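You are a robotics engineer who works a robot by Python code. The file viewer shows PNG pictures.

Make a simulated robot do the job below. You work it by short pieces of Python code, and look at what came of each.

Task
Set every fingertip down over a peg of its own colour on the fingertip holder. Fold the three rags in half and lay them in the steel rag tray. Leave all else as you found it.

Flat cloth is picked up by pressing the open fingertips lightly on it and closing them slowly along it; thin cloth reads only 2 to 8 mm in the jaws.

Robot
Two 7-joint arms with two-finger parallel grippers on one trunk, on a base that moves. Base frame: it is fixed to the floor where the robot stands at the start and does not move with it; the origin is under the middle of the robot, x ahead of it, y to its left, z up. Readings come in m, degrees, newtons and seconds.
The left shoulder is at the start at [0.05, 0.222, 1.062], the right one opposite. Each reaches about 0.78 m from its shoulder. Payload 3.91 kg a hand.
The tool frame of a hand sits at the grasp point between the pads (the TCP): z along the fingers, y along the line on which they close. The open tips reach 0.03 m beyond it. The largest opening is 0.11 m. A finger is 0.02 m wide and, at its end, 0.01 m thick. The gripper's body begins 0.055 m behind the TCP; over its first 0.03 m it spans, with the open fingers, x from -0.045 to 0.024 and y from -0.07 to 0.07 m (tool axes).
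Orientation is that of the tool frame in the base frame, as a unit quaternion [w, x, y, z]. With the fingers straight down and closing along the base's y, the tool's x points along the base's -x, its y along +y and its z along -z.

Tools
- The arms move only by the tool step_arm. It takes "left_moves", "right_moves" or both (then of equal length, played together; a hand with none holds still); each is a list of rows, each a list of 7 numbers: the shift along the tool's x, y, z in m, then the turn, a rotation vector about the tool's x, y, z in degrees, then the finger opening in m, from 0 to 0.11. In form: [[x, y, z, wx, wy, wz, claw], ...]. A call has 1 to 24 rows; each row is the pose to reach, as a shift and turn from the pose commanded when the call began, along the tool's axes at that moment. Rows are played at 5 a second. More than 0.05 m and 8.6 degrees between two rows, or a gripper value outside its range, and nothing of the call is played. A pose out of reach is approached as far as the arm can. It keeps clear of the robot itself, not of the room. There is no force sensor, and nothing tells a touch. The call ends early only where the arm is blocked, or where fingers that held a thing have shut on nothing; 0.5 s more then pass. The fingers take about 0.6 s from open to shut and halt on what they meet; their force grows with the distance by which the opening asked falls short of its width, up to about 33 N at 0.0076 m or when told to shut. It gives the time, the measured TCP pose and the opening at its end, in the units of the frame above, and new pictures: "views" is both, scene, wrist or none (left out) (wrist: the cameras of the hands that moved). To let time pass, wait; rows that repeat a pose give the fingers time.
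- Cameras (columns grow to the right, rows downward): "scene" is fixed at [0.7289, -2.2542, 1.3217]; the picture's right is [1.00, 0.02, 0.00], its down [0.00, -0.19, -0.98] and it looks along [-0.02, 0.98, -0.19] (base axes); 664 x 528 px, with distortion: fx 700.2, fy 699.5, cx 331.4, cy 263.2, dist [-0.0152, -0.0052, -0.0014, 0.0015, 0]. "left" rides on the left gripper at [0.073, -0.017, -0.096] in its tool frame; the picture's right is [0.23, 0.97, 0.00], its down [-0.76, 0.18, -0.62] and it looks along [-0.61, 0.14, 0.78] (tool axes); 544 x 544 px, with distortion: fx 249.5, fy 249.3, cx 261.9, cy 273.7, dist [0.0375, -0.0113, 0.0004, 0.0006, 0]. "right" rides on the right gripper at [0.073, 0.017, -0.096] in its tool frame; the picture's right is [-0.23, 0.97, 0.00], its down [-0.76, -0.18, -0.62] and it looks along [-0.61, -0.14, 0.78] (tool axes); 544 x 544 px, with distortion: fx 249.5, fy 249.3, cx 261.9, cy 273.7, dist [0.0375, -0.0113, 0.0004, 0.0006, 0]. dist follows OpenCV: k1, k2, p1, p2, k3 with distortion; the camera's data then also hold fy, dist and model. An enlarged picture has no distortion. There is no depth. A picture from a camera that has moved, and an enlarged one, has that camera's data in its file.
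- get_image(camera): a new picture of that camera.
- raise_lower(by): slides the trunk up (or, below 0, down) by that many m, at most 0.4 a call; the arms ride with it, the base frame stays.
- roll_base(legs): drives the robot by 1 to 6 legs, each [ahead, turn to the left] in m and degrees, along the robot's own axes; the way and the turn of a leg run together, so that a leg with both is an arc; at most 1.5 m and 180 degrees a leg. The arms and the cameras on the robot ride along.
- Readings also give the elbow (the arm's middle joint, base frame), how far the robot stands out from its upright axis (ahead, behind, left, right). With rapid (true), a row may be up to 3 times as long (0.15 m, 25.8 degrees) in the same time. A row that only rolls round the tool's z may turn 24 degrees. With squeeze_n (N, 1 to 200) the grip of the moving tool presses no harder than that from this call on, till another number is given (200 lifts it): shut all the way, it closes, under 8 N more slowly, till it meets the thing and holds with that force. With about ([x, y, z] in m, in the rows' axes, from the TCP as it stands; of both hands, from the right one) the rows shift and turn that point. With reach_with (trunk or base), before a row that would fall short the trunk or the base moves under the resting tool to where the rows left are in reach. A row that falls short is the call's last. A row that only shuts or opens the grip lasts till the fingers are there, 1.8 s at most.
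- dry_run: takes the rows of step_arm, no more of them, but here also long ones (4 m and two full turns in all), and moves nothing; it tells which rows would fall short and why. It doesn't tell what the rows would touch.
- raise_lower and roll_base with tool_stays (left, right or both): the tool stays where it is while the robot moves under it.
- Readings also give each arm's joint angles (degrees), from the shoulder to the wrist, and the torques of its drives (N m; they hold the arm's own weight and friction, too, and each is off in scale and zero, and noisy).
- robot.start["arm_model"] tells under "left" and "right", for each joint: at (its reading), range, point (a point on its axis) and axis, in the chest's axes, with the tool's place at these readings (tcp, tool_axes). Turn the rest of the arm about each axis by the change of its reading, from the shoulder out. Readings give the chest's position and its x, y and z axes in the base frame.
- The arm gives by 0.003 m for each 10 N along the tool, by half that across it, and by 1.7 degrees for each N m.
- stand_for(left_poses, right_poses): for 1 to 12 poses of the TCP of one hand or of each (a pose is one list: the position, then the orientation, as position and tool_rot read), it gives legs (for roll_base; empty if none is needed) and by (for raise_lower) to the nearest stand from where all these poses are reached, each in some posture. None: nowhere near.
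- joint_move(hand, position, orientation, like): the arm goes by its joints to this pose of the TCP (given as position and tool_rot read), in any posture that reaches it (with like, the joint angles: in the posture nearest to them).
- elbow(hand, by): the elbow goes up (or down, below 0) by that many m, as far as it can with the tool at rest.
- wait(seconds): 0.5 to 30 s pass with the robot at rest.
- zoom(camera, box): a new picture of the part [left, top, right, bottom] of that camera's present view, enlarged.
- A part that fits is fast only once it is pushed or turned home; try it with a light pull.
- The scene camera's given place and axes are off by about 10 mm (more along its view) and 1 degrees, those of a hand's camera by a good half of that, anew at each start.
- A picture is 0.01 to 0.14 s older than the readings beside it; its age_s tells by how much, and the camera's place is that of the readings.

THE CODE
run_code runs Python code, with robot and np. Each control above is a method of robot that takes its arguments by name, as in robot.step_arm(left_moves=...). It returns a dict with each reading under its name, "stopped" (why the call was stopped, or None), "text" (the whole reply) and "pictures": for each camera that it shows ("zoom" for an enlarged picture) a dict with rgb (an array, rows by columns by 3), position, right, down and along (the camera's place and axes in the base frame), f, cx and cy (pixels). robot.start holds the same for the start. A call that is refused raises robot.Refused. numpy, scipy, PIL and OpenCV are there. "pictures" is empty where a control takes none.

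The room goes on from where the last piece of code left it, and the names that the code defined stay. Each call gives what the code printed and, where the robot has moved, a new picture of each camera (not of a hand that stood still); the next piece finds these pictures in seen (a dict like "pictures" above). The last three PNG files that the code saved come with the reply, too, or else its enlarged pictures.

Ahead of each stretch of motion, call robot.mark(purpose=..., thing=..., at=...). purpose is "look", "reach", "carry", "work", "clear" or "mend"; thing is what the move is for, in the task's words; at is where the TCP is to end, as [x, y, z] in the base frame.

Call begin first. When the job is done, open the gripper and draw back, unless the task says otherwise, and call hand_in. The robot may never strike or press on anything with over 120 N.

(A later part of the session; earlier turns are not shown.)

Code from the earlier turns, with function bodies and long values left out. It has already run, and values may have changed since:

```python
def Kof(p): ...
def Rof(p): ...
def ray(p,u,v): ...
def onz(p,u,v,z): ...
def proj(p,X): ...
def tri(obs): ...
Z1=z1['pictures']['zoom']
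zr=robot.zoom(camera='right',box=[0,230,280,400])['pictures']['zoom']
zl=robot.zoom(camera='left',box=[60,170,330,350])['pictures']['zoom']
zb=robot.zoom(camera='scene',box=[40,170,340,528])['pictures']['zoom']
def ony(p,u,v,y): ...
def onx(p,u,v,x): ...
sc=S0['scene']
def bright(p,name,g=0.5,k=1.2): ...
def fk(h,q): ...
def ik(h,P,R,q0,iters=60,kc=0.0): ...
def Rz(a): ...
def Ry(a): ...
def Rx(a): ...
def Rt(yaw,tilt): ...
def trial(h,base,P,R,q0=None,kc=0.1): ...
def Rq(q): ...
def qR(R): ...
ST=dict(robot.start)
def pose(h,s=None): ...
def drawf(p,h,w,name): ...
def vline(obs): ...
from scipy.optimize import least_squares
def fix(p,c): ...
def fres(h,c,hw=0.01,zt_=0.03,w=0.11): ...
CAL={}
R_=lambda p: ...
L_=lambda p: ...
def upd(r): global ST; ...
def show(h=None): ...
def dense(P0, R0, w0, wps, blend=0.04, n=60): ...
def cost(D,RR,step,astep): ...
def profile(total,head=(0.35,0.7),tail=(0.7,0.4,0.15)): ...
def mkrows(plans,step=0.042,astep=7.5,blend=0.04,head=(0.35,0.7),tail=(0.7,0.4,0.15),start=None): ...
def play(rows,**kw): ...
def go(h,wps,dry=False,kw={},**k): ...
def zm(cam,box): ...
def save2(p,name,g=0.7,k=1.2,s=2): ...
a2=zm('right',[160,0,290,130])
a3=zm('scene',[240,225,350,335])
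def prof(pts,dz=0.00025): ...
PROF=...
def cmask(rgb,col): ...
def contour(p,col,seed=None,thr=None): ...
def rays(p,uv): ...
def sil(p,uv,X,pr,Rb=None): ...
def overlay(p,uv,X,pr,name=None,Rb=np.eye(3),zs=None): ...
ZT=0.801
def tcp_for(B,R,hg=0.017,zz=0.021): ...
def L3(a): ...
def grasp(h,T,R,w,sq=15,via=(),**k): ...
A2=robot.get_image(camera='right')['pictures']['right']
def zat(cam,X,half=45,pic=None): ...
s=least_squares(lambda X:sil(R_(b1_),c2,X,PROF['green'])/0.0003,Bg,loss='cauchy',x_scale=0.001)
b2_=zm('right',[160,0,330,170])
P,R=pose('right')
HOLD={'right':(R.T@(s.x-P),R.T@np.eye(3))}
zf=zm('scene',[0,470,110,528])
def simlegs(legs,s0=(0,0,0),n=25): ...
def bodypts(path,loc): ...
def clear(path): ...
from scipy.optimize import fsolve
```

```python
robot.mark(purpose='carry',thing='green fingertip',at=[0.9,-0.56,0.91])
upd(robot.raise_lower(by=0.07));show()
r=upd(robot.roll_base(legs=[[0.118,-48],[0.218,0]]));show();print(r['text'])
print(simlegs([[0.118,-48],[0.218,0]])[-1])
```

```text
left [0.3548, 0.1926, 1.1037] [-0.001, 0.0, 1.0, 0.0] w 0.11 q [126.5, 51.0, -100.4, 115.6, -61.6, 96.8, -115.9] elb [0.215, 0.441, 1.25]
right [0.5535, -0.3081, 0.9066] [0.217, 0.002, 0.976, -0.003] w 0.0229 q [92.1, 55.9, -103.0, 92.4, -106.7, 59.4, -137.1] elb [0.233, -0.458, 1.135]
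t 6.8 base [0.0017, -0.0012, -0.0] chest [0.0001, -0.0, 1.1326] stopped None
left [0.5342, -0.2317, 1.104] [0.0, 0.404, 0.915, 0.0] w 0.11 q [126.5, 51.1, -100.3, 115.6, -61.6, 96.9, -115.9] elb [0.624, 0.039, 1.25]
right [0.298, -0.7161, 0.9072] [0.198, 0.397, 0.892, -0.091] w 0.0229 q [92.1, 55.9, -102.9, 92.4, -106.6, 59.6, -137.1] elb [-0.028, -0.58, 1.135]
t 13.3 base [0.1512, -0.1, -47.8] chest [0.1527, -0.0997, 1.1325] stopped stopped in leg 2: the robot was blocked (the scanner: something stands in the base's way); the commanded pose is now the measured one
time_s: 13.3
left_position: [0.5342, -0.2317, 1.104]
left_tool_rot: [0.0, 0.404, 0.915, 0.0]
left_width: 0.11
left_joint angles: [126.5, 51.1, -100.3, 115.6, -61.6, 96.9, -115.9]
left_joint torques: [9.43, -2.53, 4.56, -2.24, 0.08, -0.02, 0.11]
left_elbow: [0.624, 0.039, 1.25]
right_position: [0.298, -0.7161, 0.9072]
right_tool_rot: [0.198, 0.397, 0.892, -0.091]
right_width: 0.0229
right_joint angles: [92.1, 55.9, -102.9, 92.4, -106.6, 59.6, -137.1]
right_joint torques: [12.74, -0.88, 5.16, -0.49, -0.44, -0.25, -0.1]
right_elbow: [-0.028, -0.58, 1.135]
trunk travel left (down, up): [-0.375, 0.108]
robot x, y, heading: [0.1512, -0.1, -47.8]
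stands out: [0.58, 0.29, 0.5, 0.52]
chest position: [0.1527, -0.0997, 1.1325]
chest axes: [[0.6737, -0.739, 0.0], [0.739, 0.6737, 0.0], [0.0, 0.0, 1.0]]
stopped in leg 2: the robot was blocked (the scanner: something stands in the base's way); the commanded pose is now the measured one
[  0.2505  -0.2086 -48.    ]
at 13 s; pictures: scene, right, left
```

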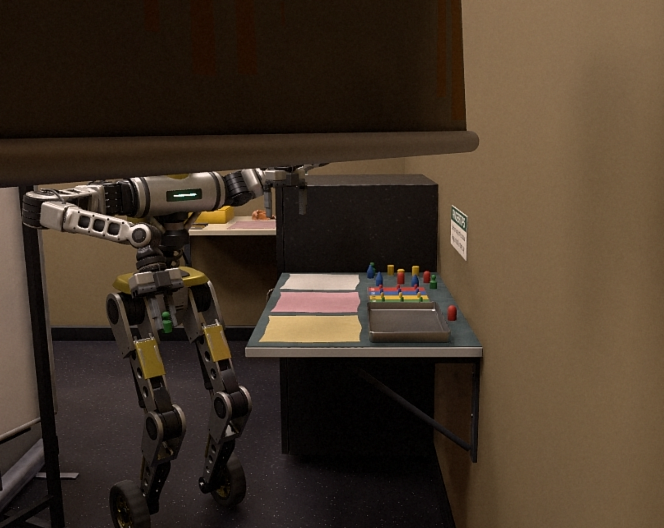

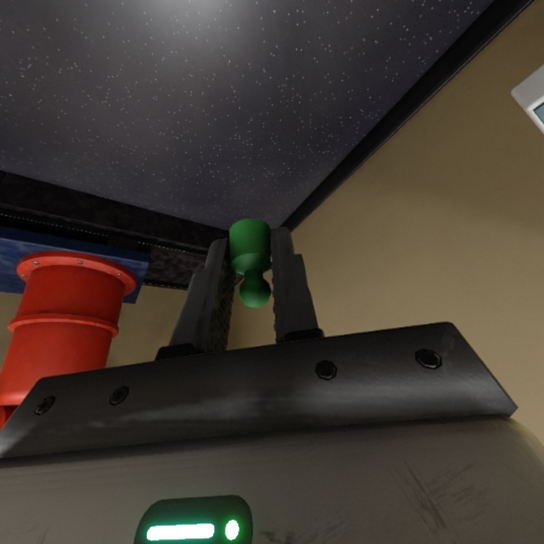

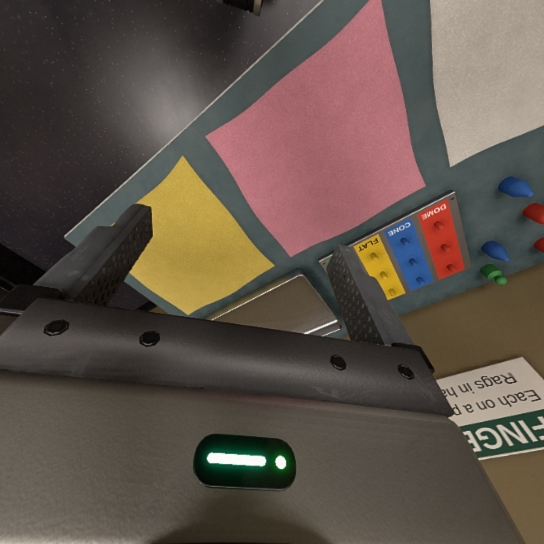

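```python
B1=robot.get_image(camera='left')['pictures']['left']
for uv in[(0,0),(100,0),(0,100),(0,200),(200,0)]: print(uv,onz(L_(B1),*uv,0.11))
print(proj(L_(B1),[0.04,-0.40,0.11]))
zf2=zm('scene',[0,470,110,528]);save2(zf2,'a1.png',0.45,1.3,1)
save2(B1,'a2.png',0.5,1.2,2)
zb2=zm('scene',[80,250,300,528]);save2(zb2,'a3.png',0.5,1.2,2)
def P7(P,R): return L3(P)+qR(R)
for pl in([P7([0.99,0.04,0.84],Rt(0,25))],[P7([0.99,0.04,0.84],Rt(0,25)),P7([0.95,0.24,0.84],Rt(20,25)),P7([0.93,-0.19,0.84],Rt(0,25))]):
    print(robot.stand_for(left_poses=pl)['text'])
```

```text
(0, 0) [-0.094  -0.7164  0.11  ]
(100, 0) [ 0.0757 -0.4757  0.11  ]
(0, 100) [ 0.0203 -0.9825  0.11  ]
(0, 200) [ 0.1866 -1.3844  0.11  ]
(200, 0) [ 0.2424 -0.2341  0.11  ]
[104.9213 -37.8082]
legs: [[0.0, 45.0], [0.1061, 0.0], [0.0, -45.0]]
by: 0.0
legs: [[0.0, 45.0], [0.1061, 0.0], [0.0, -45.0]]
by: -0.1
at 13 s; pictures: scene, a1.png, a2.png, a3.png
```

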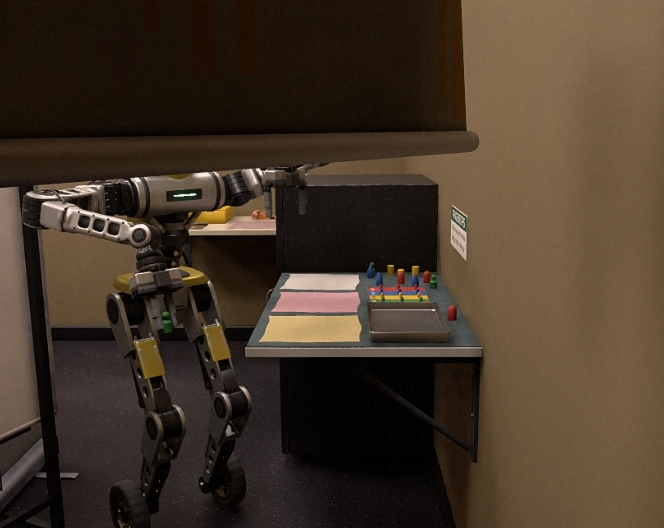

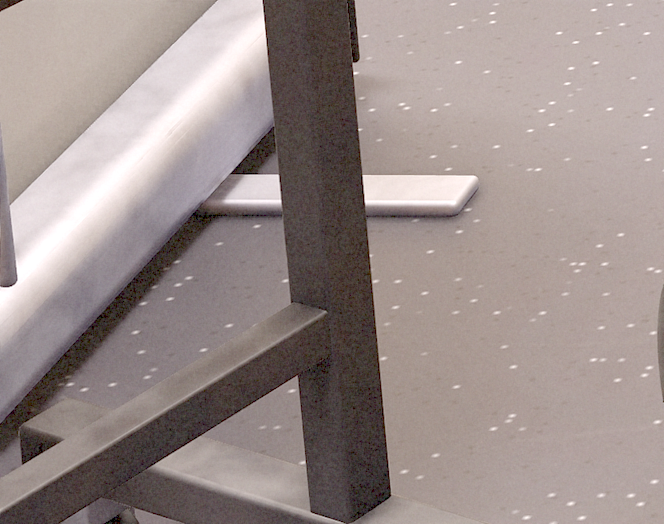

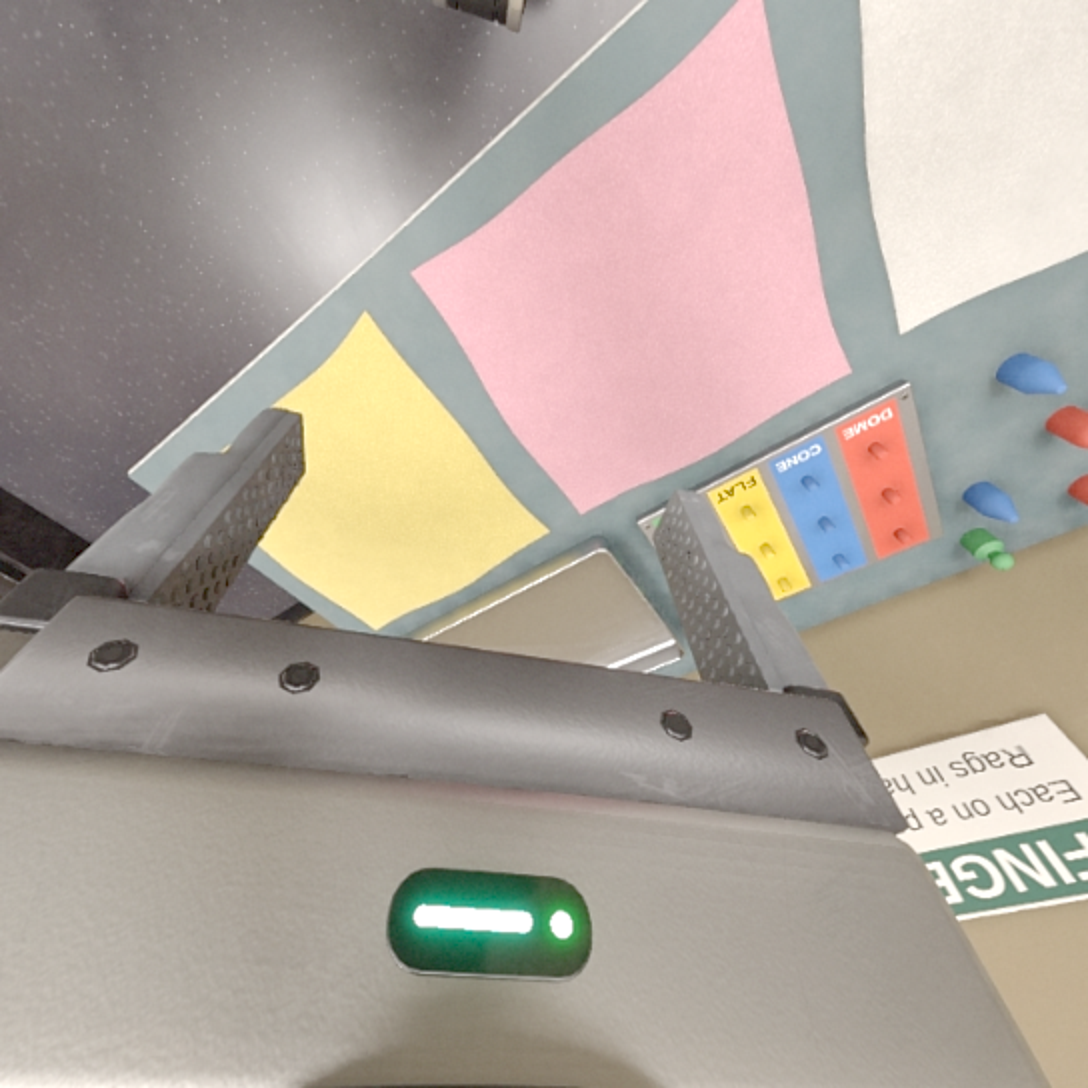

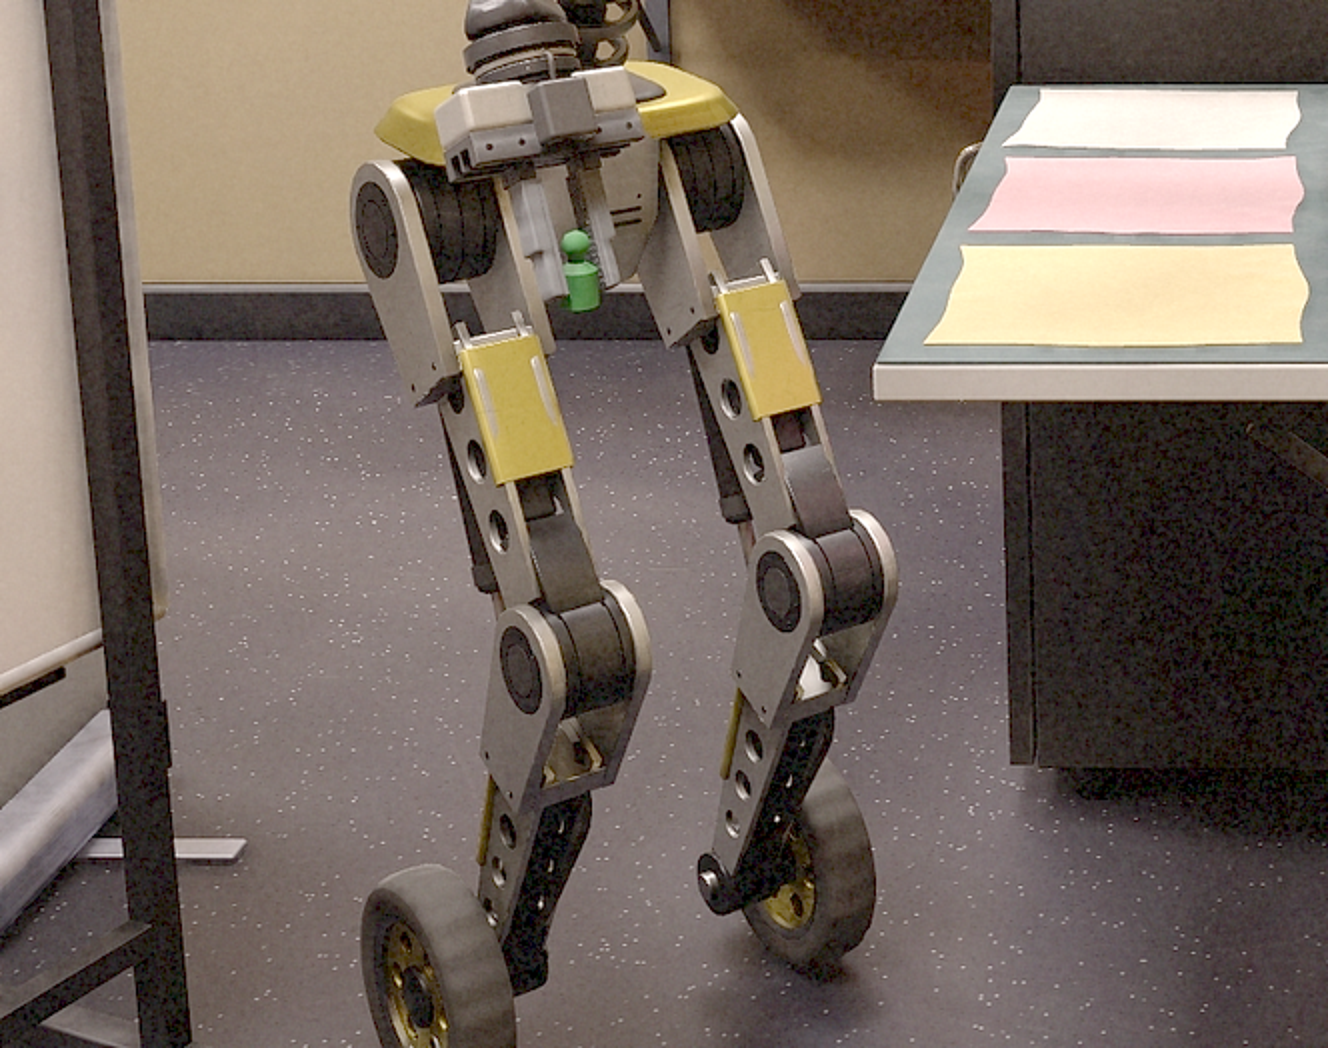

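```python
def sf(**k):
    r=robot.stand_for(**k);legs=r.get('legs')
    if legs is None: return r['text']
    return np.round(simlegs(legs,ST['robot x, y, heading'])[-1],3),r.get('by')
for x in(0.95,1.0,1.05,1.1,1.15,1.2,1.3,1.4):
    print(x,sf(left_poses=[P7([x,0.0,0.95],Rt(0,0))]),sf(left_poses=[P7([x,-0.1,0.95],Rt(0,0))],right_poses=[P7([x,-0.4,0.95],Rt(0,0))]))
print(sf(left_poses=[P7([0.99,0.04,0.84],Rt(0,25)),P7([0.95,0.24,0.84],Rt(20,25)),P7([0.93,-0.19,0.84],Rt(0,25))],right_poses=[P7([0.995,-0.35,0.84],Rt(0,25)),P7([0.82,-0.19,0.84],Rt(0,25))]))
```

```text
0.95 (array([  0.257,  -0.105, -62.8  ]), 0.0) legs: None
by: None
1.0 (array([  0.257,  -0.105, -62.8  ]), 0.0) legs: None
by: None
1.05 legs: None
by: None legs: None
by: None
1.1 legs: None
by: None legs: None
by: None
1.15 legs: None
by: None legs: None
by: None
1.2 legs: None
by: None legs: None
by: None
1.3 legs: None
by: None legs: None
by: None
1.4 legs: None
by: None legs: None
by: None
legs: None
by: None
at 13 s; pictures: scene
```

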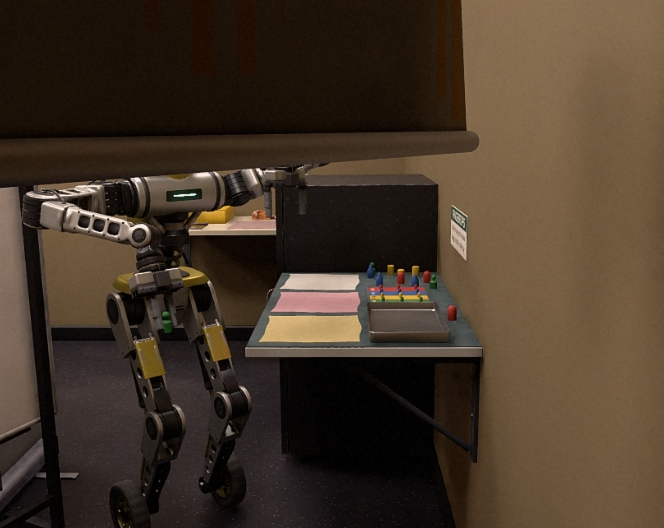

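```python
import time
t0=time.time()
for P in[(0.85,0.1),(0.9,0.1),(0.95,0.15),(1.0,0.2),(0.9,-0.3),(1.0,-0.3),(1.0,-0.5),(0.9,-0.6),(0.7,-0.7),(0.6,-0.9),(0.3,-0.9),(0.2,0.7),(0.1,0.9),(0.1,1.1)]:
    print(P,sf(left_poses=[P7([P[0],P[1],1.0],Rt(0,0))]),'|',sf(right_poses=[P7([P[0],P[1],1.0],Rt(0,0))]))
print(time.time()-t0)
```

```text
(0.85, 0.1) (array([  0.207,  -0.05 , -47.8  ]), 0.0) | (array([ 0.262,  0.001, 42.2  ]), 0.0)
(0.9, 0.1) (array([  0.257,  -0.105, -47.8  ]), 0.0) | (array([ 0.262,  0.001, 42.2  ]), 0.0)
(0.95, 0.15) (array([  0.262,   0.001, -47.8  ]), 0.0) | legs: None
by: None
(1.0, 0.2) (array([  0.262,   0.001, -47.8  ]), 0.0) | legs: None
by: None
(0.9, -0.3) (array([  0.257,  -0.105, -77.8  ]), 0.0) | (array([ 0.257, -0.105, 42.2  ]), 0.0)
(1.0, -0.3) (array([  0.7  ,  -0.817, -62.8  ]), 0.0) | legs: None
by: None
(1.0, -0.5) (array([  0.433,  -0.857, -47.8  ]), 0.0) | (array([ 0.7  , -0.817, 42.2  ]), 0.0)
(0.9, -0.6) (array([  0.433,  -0.857, -47.8  ]), 0.0) | (array([   0.7  ,   -0.817, -107.8  ]), 0.1)
(0.7, -0.7) (array([  0.065,  -0.786, -47.8  ]), 0.0) | (array([ 0.308, -0.161, 12.2  ]), 0.0)
(0.6, -0.9) (array([  0.065,  -0.786, -47.8  ]), 0.0) | (array([  0.176,  -0.685, -17.8  ]), 0.0)
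(0.3, -0.9) (array([  0.014,  -0.73 , -47.8  ]), 0.0) | (array([  0.014,  -0.73 , -47.8  ]), 0.0)
(0.2, 0.7) (array([  0.111,   0.167, -47.8  ]), 0.0) | (array([  0.127,   0.485, -77.8  ]), 0.1)
(0.1, 0.9) (array([ -0.04 ,   0.334, -47.8  ]), 0.0) | (array([  0.082,   0.647, -62.8  ]), 0.1)
(0.1, 1.1) (array([ -0.029,   0.546, -47.8  ]), 0.0) | (array([  0.093,   0.859, -62.8  ]), 0.1)
4.751665115356445
at 13 s; pictures: scene
```

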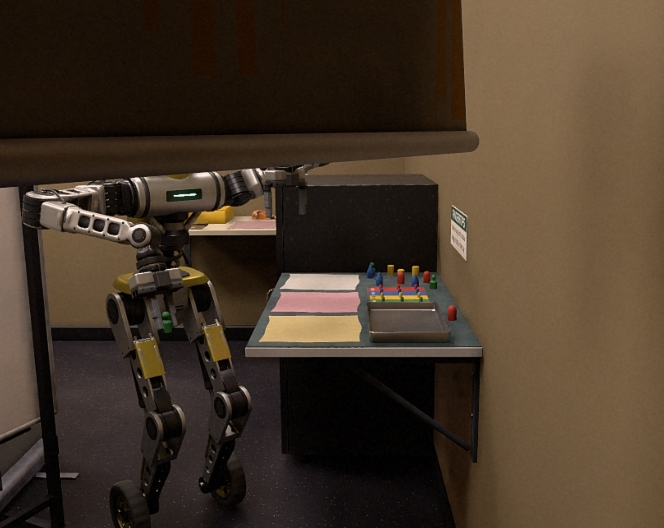

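```python
P,R=pose('right');Bh=P+R@HOLD['right'][0];print('held base',Bh)
zg=zat('scene',Bh+[0,0,0.02],55);cg=contour(zg,'green')
zg0=a3;cg0=contour(a3,'green',seed=(332,410))
Lc=L_(B1)
pts=[(Z1,(81,280),[0.491,-0.284,0.80]),(Z1,(77,291),[0.4915,-0.329,0.80]),(Z1,(105,219),[0.485,0.012,0.801]),(Z1,(134,180),onz(L_(zl),433,264,0.801)),(Z1,(112,177),onz(L_(zl),474,234,0.80)),
     (Z1,(311,281),onz(Lc,583/2,514/2,0.801)),(Z1,(314,227),onz(Lc,851/2,372/2,0.801)),(Z1,(306,221),onz(Lc,901/2,334/2,0.801)),(Z1,(313,289),onz(Lc,548/2,531/2,0.801))]
def sres(c):
    o=[sil(fix(zg,c),cg,Bh,PROF['green'])[::4]/0.002,sil(fix(zg0,c),cg0,np.array([0.5615,-0.308,0.8005]),PROF['green'])[::4]/0.002]
    for p,uv,X in pts:o.append((proj(fix(p,c),X)-uv)/2.)
    return np.r_[np.concatenate(o),c[:2]/0.01,c[2]/0.02,c[3:]/0.017]
s=least_squares(sres,np.array([-0.01,-0.005,0,0,0,0]),loss='soft_l1',x_scale=0.01);CAL['scene']=s.x;print(s.x[:3],np.degrees(s.x[3:]),np.round(s.fun[-24:],1))
C_=lambda p:fix(p,CAL['scene'])
bx,by,hd=ST['robot x, y, heading']
for uv in[(735,115),(750,135),(775,200),(797,285),(897,560)]:
    for y in(0.03,0.06):
        X=ony(C_(zb2),uv[0]/2,uv[1]/2,y if uv[1]<500 else y-0.15);print(uv,X,(Rz(hd).T@(X-[bx,by,0]))[:2])
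for n,(u,v,y) in dict(hipfront=(205,190,-0.13),hipfront2=(220,170,0.13),wheelRc=(177,500,-0.22),chestlow=(243,125,0)).items(): print(n,ony(C_(zb),u,v,y))
for z in(0.09,0.11,0.13):
    a=onz(C_(zf),350,505,z);b=onz(C_(zf),42,412,z);print(z,2*a-b)
print('wall',onz(C_(Z1),643,374,0.8),onz(C_(Z1),524,176,0.8),'rack top',ony(C_(sc),277,185,0.33))
```

```text
held base [ 0.3028 -0.7223  0.8717]
[ 0.0044 -0.0003  0.0005] [-0.1231  0.5156 -0.7171] [ 1.5  0.4  1.3  0.3  0.6  0.2 -0.8 -0.3 -0.9 -0.1 -0.3 -0.4 -0.8  0.7 -0.4  0.3 -2.3  0.4  0.4 -0.   0.  -0.1  0.5 -0.7]
(735, 115) [0.2421 0.03   0.8272] [-0.0353  0.1546]
(735, 115) [0.2356 0.06   0.8207] [-0.0618  0.17  ]
(750, 135) [0.2548 0.03   0.8087] [-0.0267  0.1641]
(750, 135) [0.2485 0.06   0.8019] [-0.0532  0.1795]
(775, 200) [0.2747 0.03   0.7483] [-0.0133  0.1788]
(775, 200) [0.2687 0.06   0.7408] [-0.0396  0.1945]
(797, 285) [0.2913 0.03   0.6686] [-0.0022  0.1911]
(797, 285) [0.2855 0.06   0.66  ] [-0.0283  0.207 ]
(897, 560) [ 0.3969 -0.12    0.4641] [0.1798 0.1686]
(897, 560) [ 0.3922 -0.09    0.4521] [0.1544 0.1852]
hipfront [ 0.0266 -0.13    0.7995]
hipfront2 [-0.0197  0.13    0.7853]
wheelRc [-0.0546 -0.22    0.1161]
chestlow [0.0811 0.     0.919 ]
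0.09 [-0.0042 -0.3589  0.09  ]
0.11 [ 0.0078 -0.3897  0.11  ]
0.13 [ 0.0198 -0.4204  0.13  ]
wall [ 1.0397 -0.6248  0.8   ] [1.0366 0.2656 0.8   ] rack top [0.4504 0.33   1.1224]
at 13 s; pictures: 096_zoom.png
```

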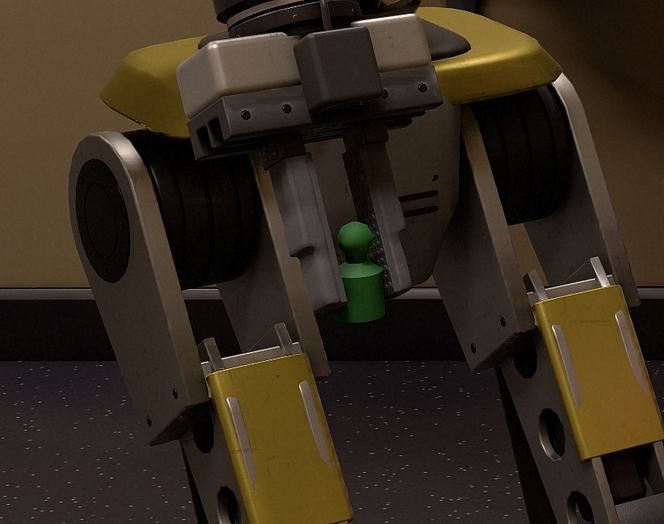

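```python
s0=ST['robot x, y, heading']
legs=[[0.0,27.0],[0.178,-33.0],[0.100,46.0]]
path=simlegs(legs,s0);print(path[[25,50,75]])
print('foot',np.linalg.norm(path[:,:2]-[0.015,-0.39],axis=1)[[25,30,35,40,45,50,55,60,75]],'table',0.464-bodypts(path,[(0.035,0.14),(0.035,-0.14),(-0.015,0.19),(-0.12,0.2)])[:,0].max())
print('right hand',bodypts(path,[(0.57,-0.307)])[::8])
robot.mark(purpose='carry',thing='green fingertip',at=[0.87,-0.61,0.907])
r=upd(robot.roll_base(legs=legs));show()
```

```text
[[  0.1512  -0.1    -20.8   ]
 [  0.2908  -0.2064 -53.8   ]
 [  0.3745  -0.2562  -7.8   ]]
foot [0.3204 0.323  0.3254 0.3277 0.3297 0.3314 0.3344 0.3417 0.3835] table 0.028688276707124927
right hand [[ 0.3067 -0.7285]
 [ 0.3993 -0.698 ]
 [ 0.4863 -0.6539]
 [ 0.5657 -0.5973]
 [ 0.5359 -0.6725]
 [ 0.4756 -0.7583]
 [ 0.4005 -0.8316]
 [ 0.5169 -0.8367]
 [ 0.6916 -0.7817]
 [ 0.8466 -0.6841]]
left [0.6534, -0.3377, 1.1039] [0.0, 0.423, 0.906, 0.0] w 0.11 q [126.4, 51.1, -100.2, 115.6, -61.7, 97.0, -115.9] elb [0.754, -0.071, 1.25]
right [0.3964, -0.8113, 0.9072] [0.196, 0.415, 0.883, -0.095] w 0.0229 q [92.1, 55.9, -102.8, 92.4, -106.7, 59.6, -137.1] elb [0.076, -0.662, 1.135]
t 20.8 base [0.2781, -0.1919, -50.1] chest [0.2779, -0.1894, 1.1325] stopped stopped in leg 2: the robot was blocked (the scanner: something stands in the base's way); the commanded pose is now the measured one
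at 21 s; pictures: scene, right, left
```

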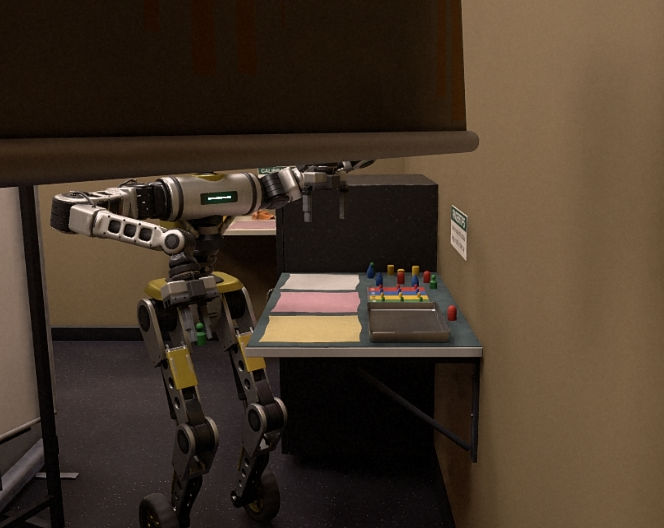

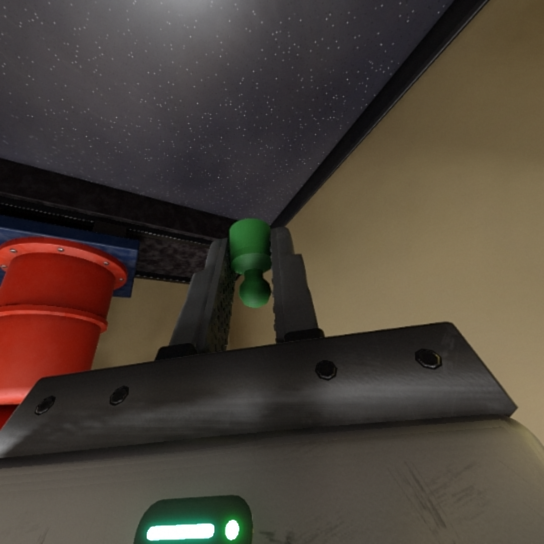

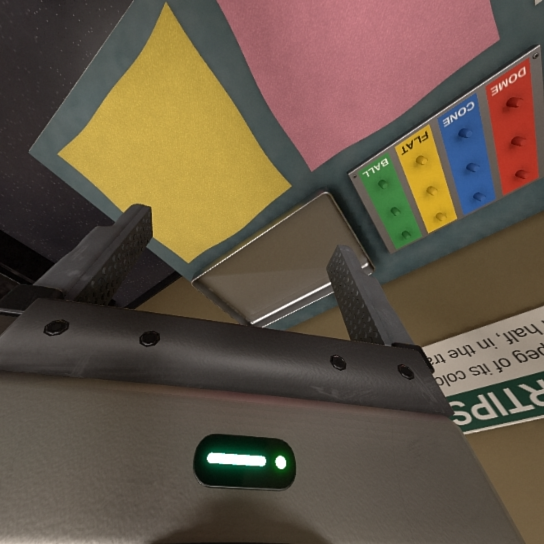

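```python
B2=robot.get_image(camera='left')['pictures']['left']
h1=zm('left',[340,110,490,260]);h2=zm('left',[424,40,544,215]);t1=zm('left',[180,150,390,340]);y1_=zm('left',[30,0,310,280])
save2(h1,'a1.png');save2(h2,'a2.png');save2(t1,'a3.png')
for d in(0.80,0.84,0.88,0.9,0.92,0.94,0.96,0.98):
    print(d,sf(left_poses=[P7([d,0.0,1.0],Rt(0,0))],right_poses=[P7([d,-0.44,1.0],Rt(0,0))]),'|',sf(left_poses=[P7([d+0.08,-0.05,1.0],Rt(0,0))]),'|',sf(right_poses=[P7([d+0.08,-0.3,1.0],Rt(0,0))]))
```

```text
0.8 (array([ 0.278, -0.192,  9.9  ]), 0.0) | (array([  0.278,  -0.192, -50.1  ]), 0.0) | (array([ 0.23 , -0.134, 39.9  ]), 0.0)
0.84 (array([ 0.278, -0.192,  9.9  ]), 0.0) | (array([  0.278,  -0.192, -50.1  ]), 0.0) | (array([ 0.23 , -0.134, 39.9  ]), 0.0)
0.88 legs: None
by: None | (array([  0.278,  -0.192, -50.1  ]), 0.0) | (array([ 0.23 , -0.134, 39.9  ]), 0.0)
0.9 legs: None
by: None | (array([  0.278,  -0.192, -50.1  ]), 0.0) | legs: None
by: None
0.92 legs: None
by: None | (array([  0.278,  -0.192, -50.1  ]), 0.0) | legs: None
by: None
0.94 legs: None
by: None | (array([  0.278,  -0.192, -50.1  ]), 0.0) | legs: None
by: None
0.96 legs: None
by: None | legs: None
by: None | legs: None
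by: None
0.98 legs: None
by: None | legs: None
by: None | legs: None
by: None
at 21 s; pictures: scene, a1.png, a2.png, a3.png
```

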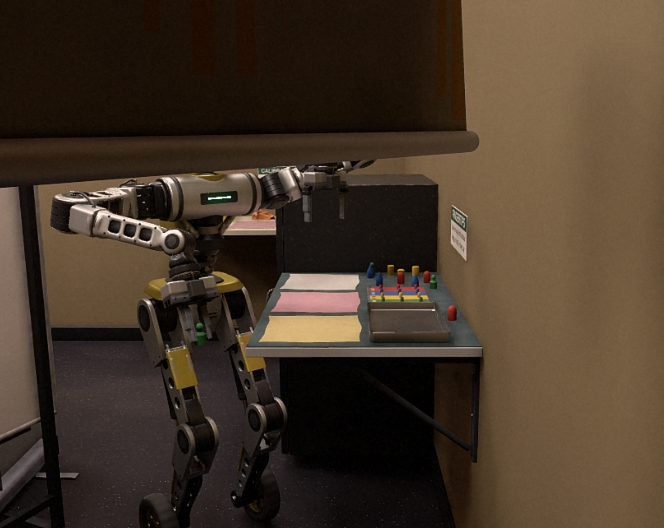

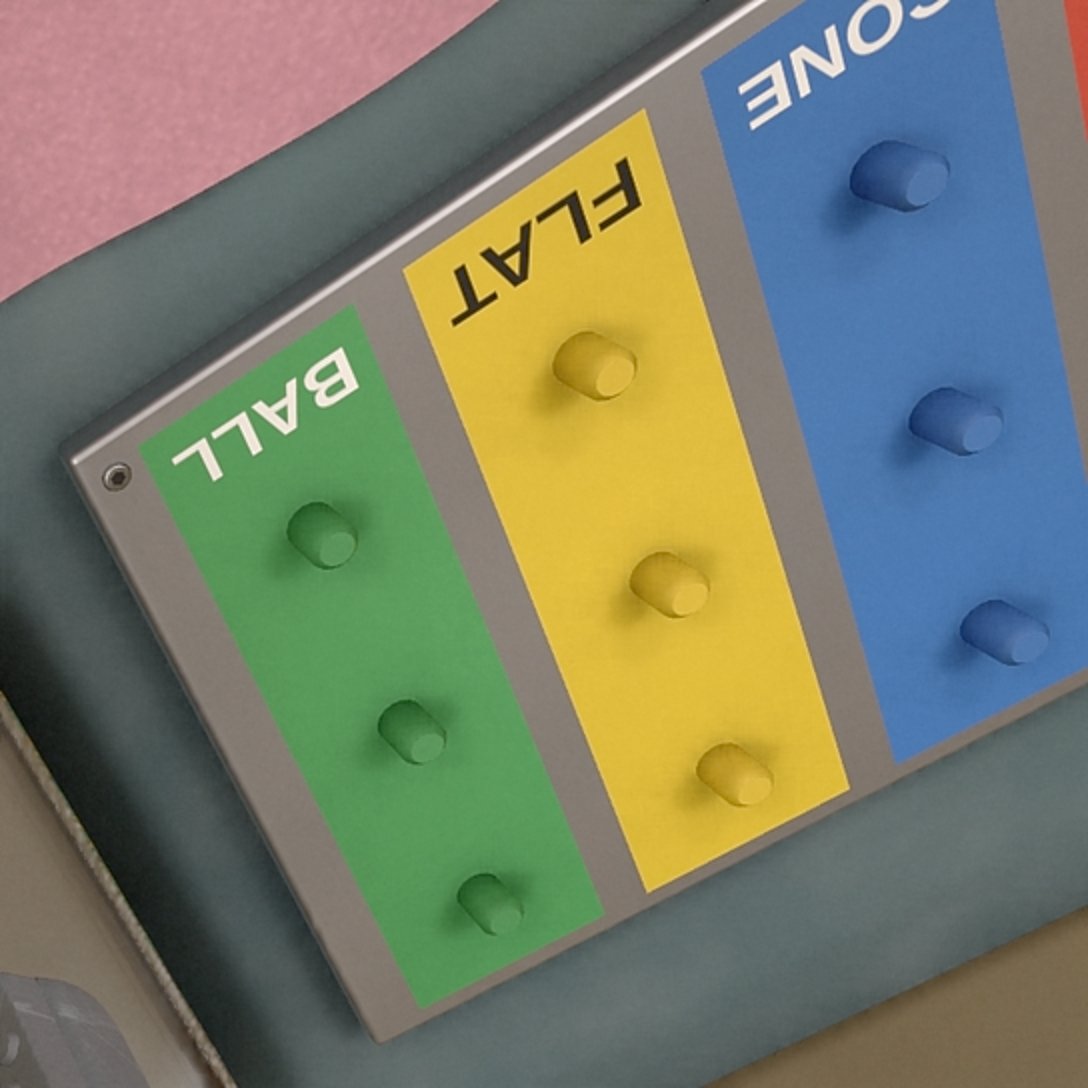

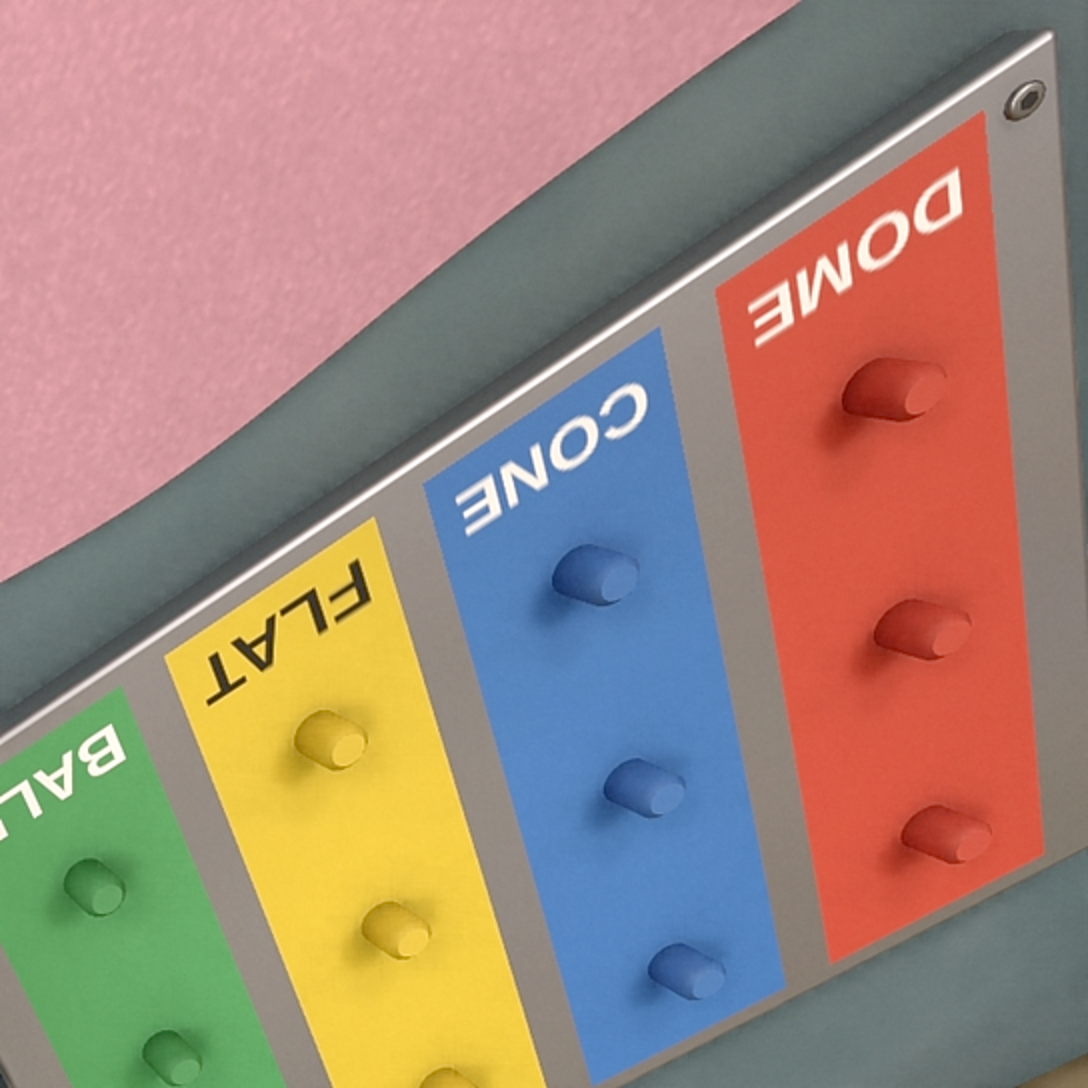

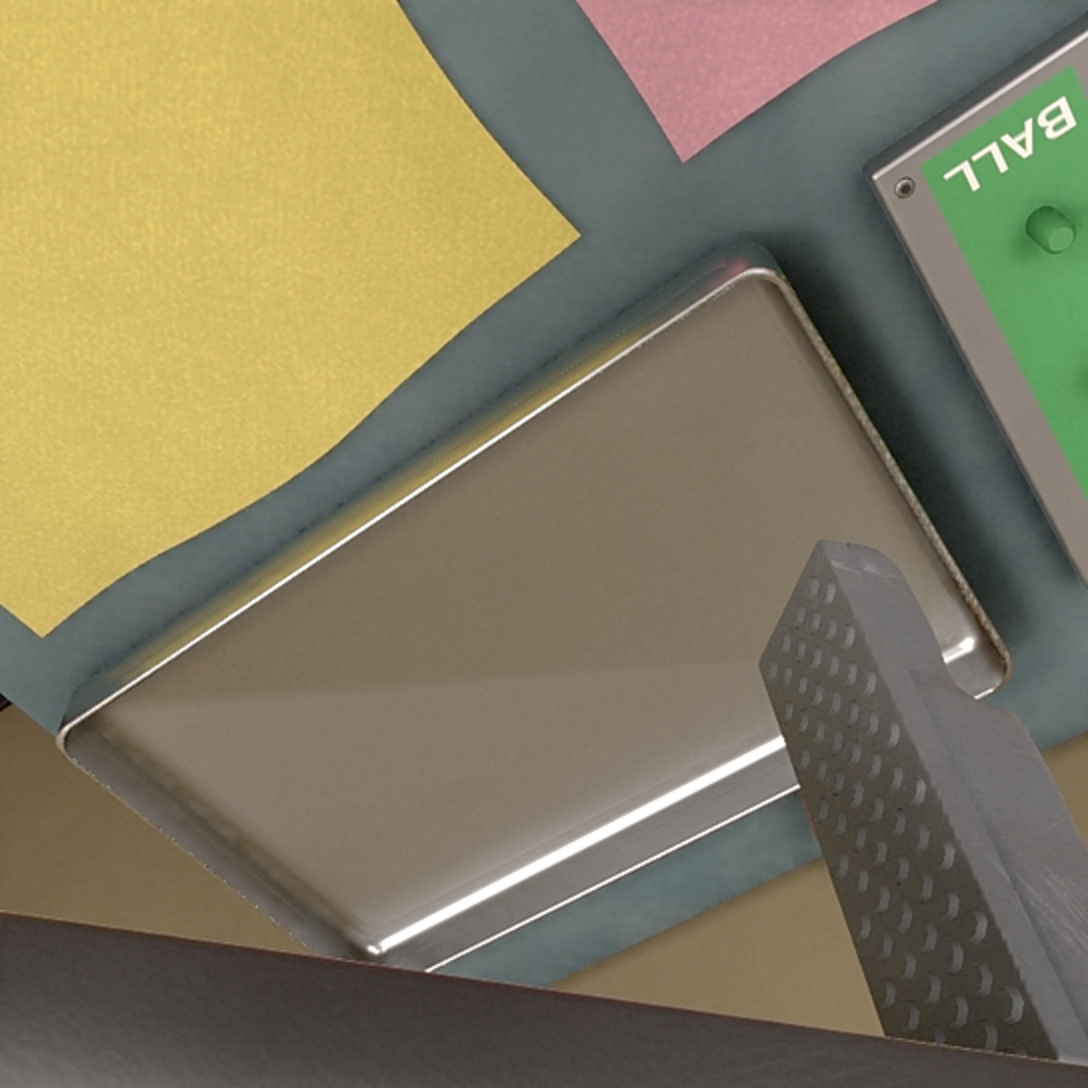

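```python
legs=[[0.0,25.0],[0.07,17.0]]
print(simlegs(legs,ST['robot x, y, heading'])[-1])
robot.mark(purpose='carry',thing='green fingertip',at=[0.85,-0.59,0.907])
r=upd(robot.roll_base(legs=legs));show()
```

```text
[ 0.3449 -0.2118 -8.1   ]
left [0.722, -0.0673, 1.1042] [0.0, 0.071, 0.997, 0.0] w 0.11 q [126.3, 51.2, -100.0, 115.5, -61.7, 97.1, -115.9] elb [0.618, 0.198, 1.249]
right [0.8484, -0.5915, 0.9068] [0.217, 0.071, 0.974, -0.018] w 0.0229 q [91.9, 55.9, -102.7, 92.4, -106.7, 59.5, -137.1] elb [0.51, -0.695, 1.134]
t 23.7 base [0.3456, -0.2099, -8.2] chest [0.3437, -0.209, 1.1325] stopped None
at 24 s; pictures: scene, right, left
```

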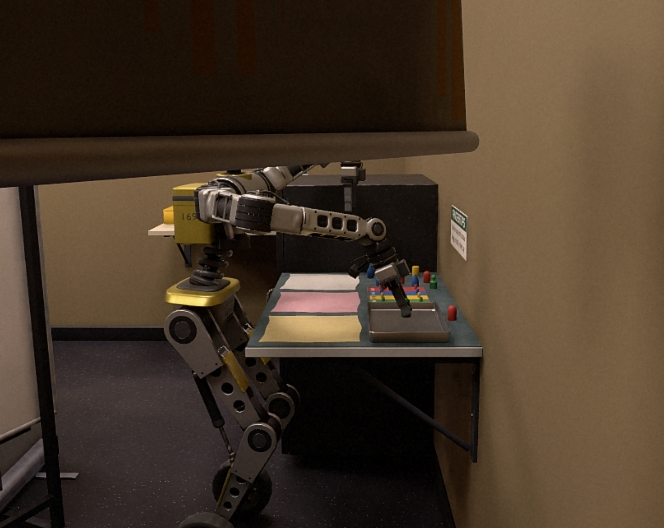

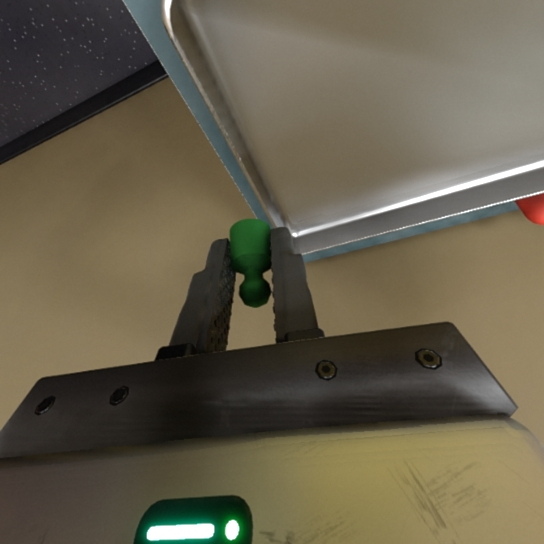

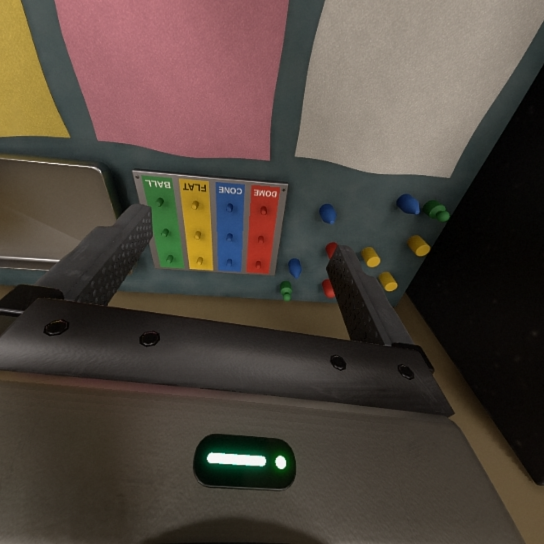

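```python
B3=robot.get_image(camera='left')['pictures']['left'];ST3=dict(ST)
h3=zm('left',[128,140,298,310]);f3=zm('left',[270,195,380,305]);f4=zm('left',[350,185,460,295]);w3=zm('left',[270,0,544,274]);p3=zm('left',[30,0,310,280])
save2(h3,'a1.png');save2(f3,'a2.png');save2(f4,'a3.png')
```

```text
at 24 s; pictures: a1.png, a2.png, a3.png
```

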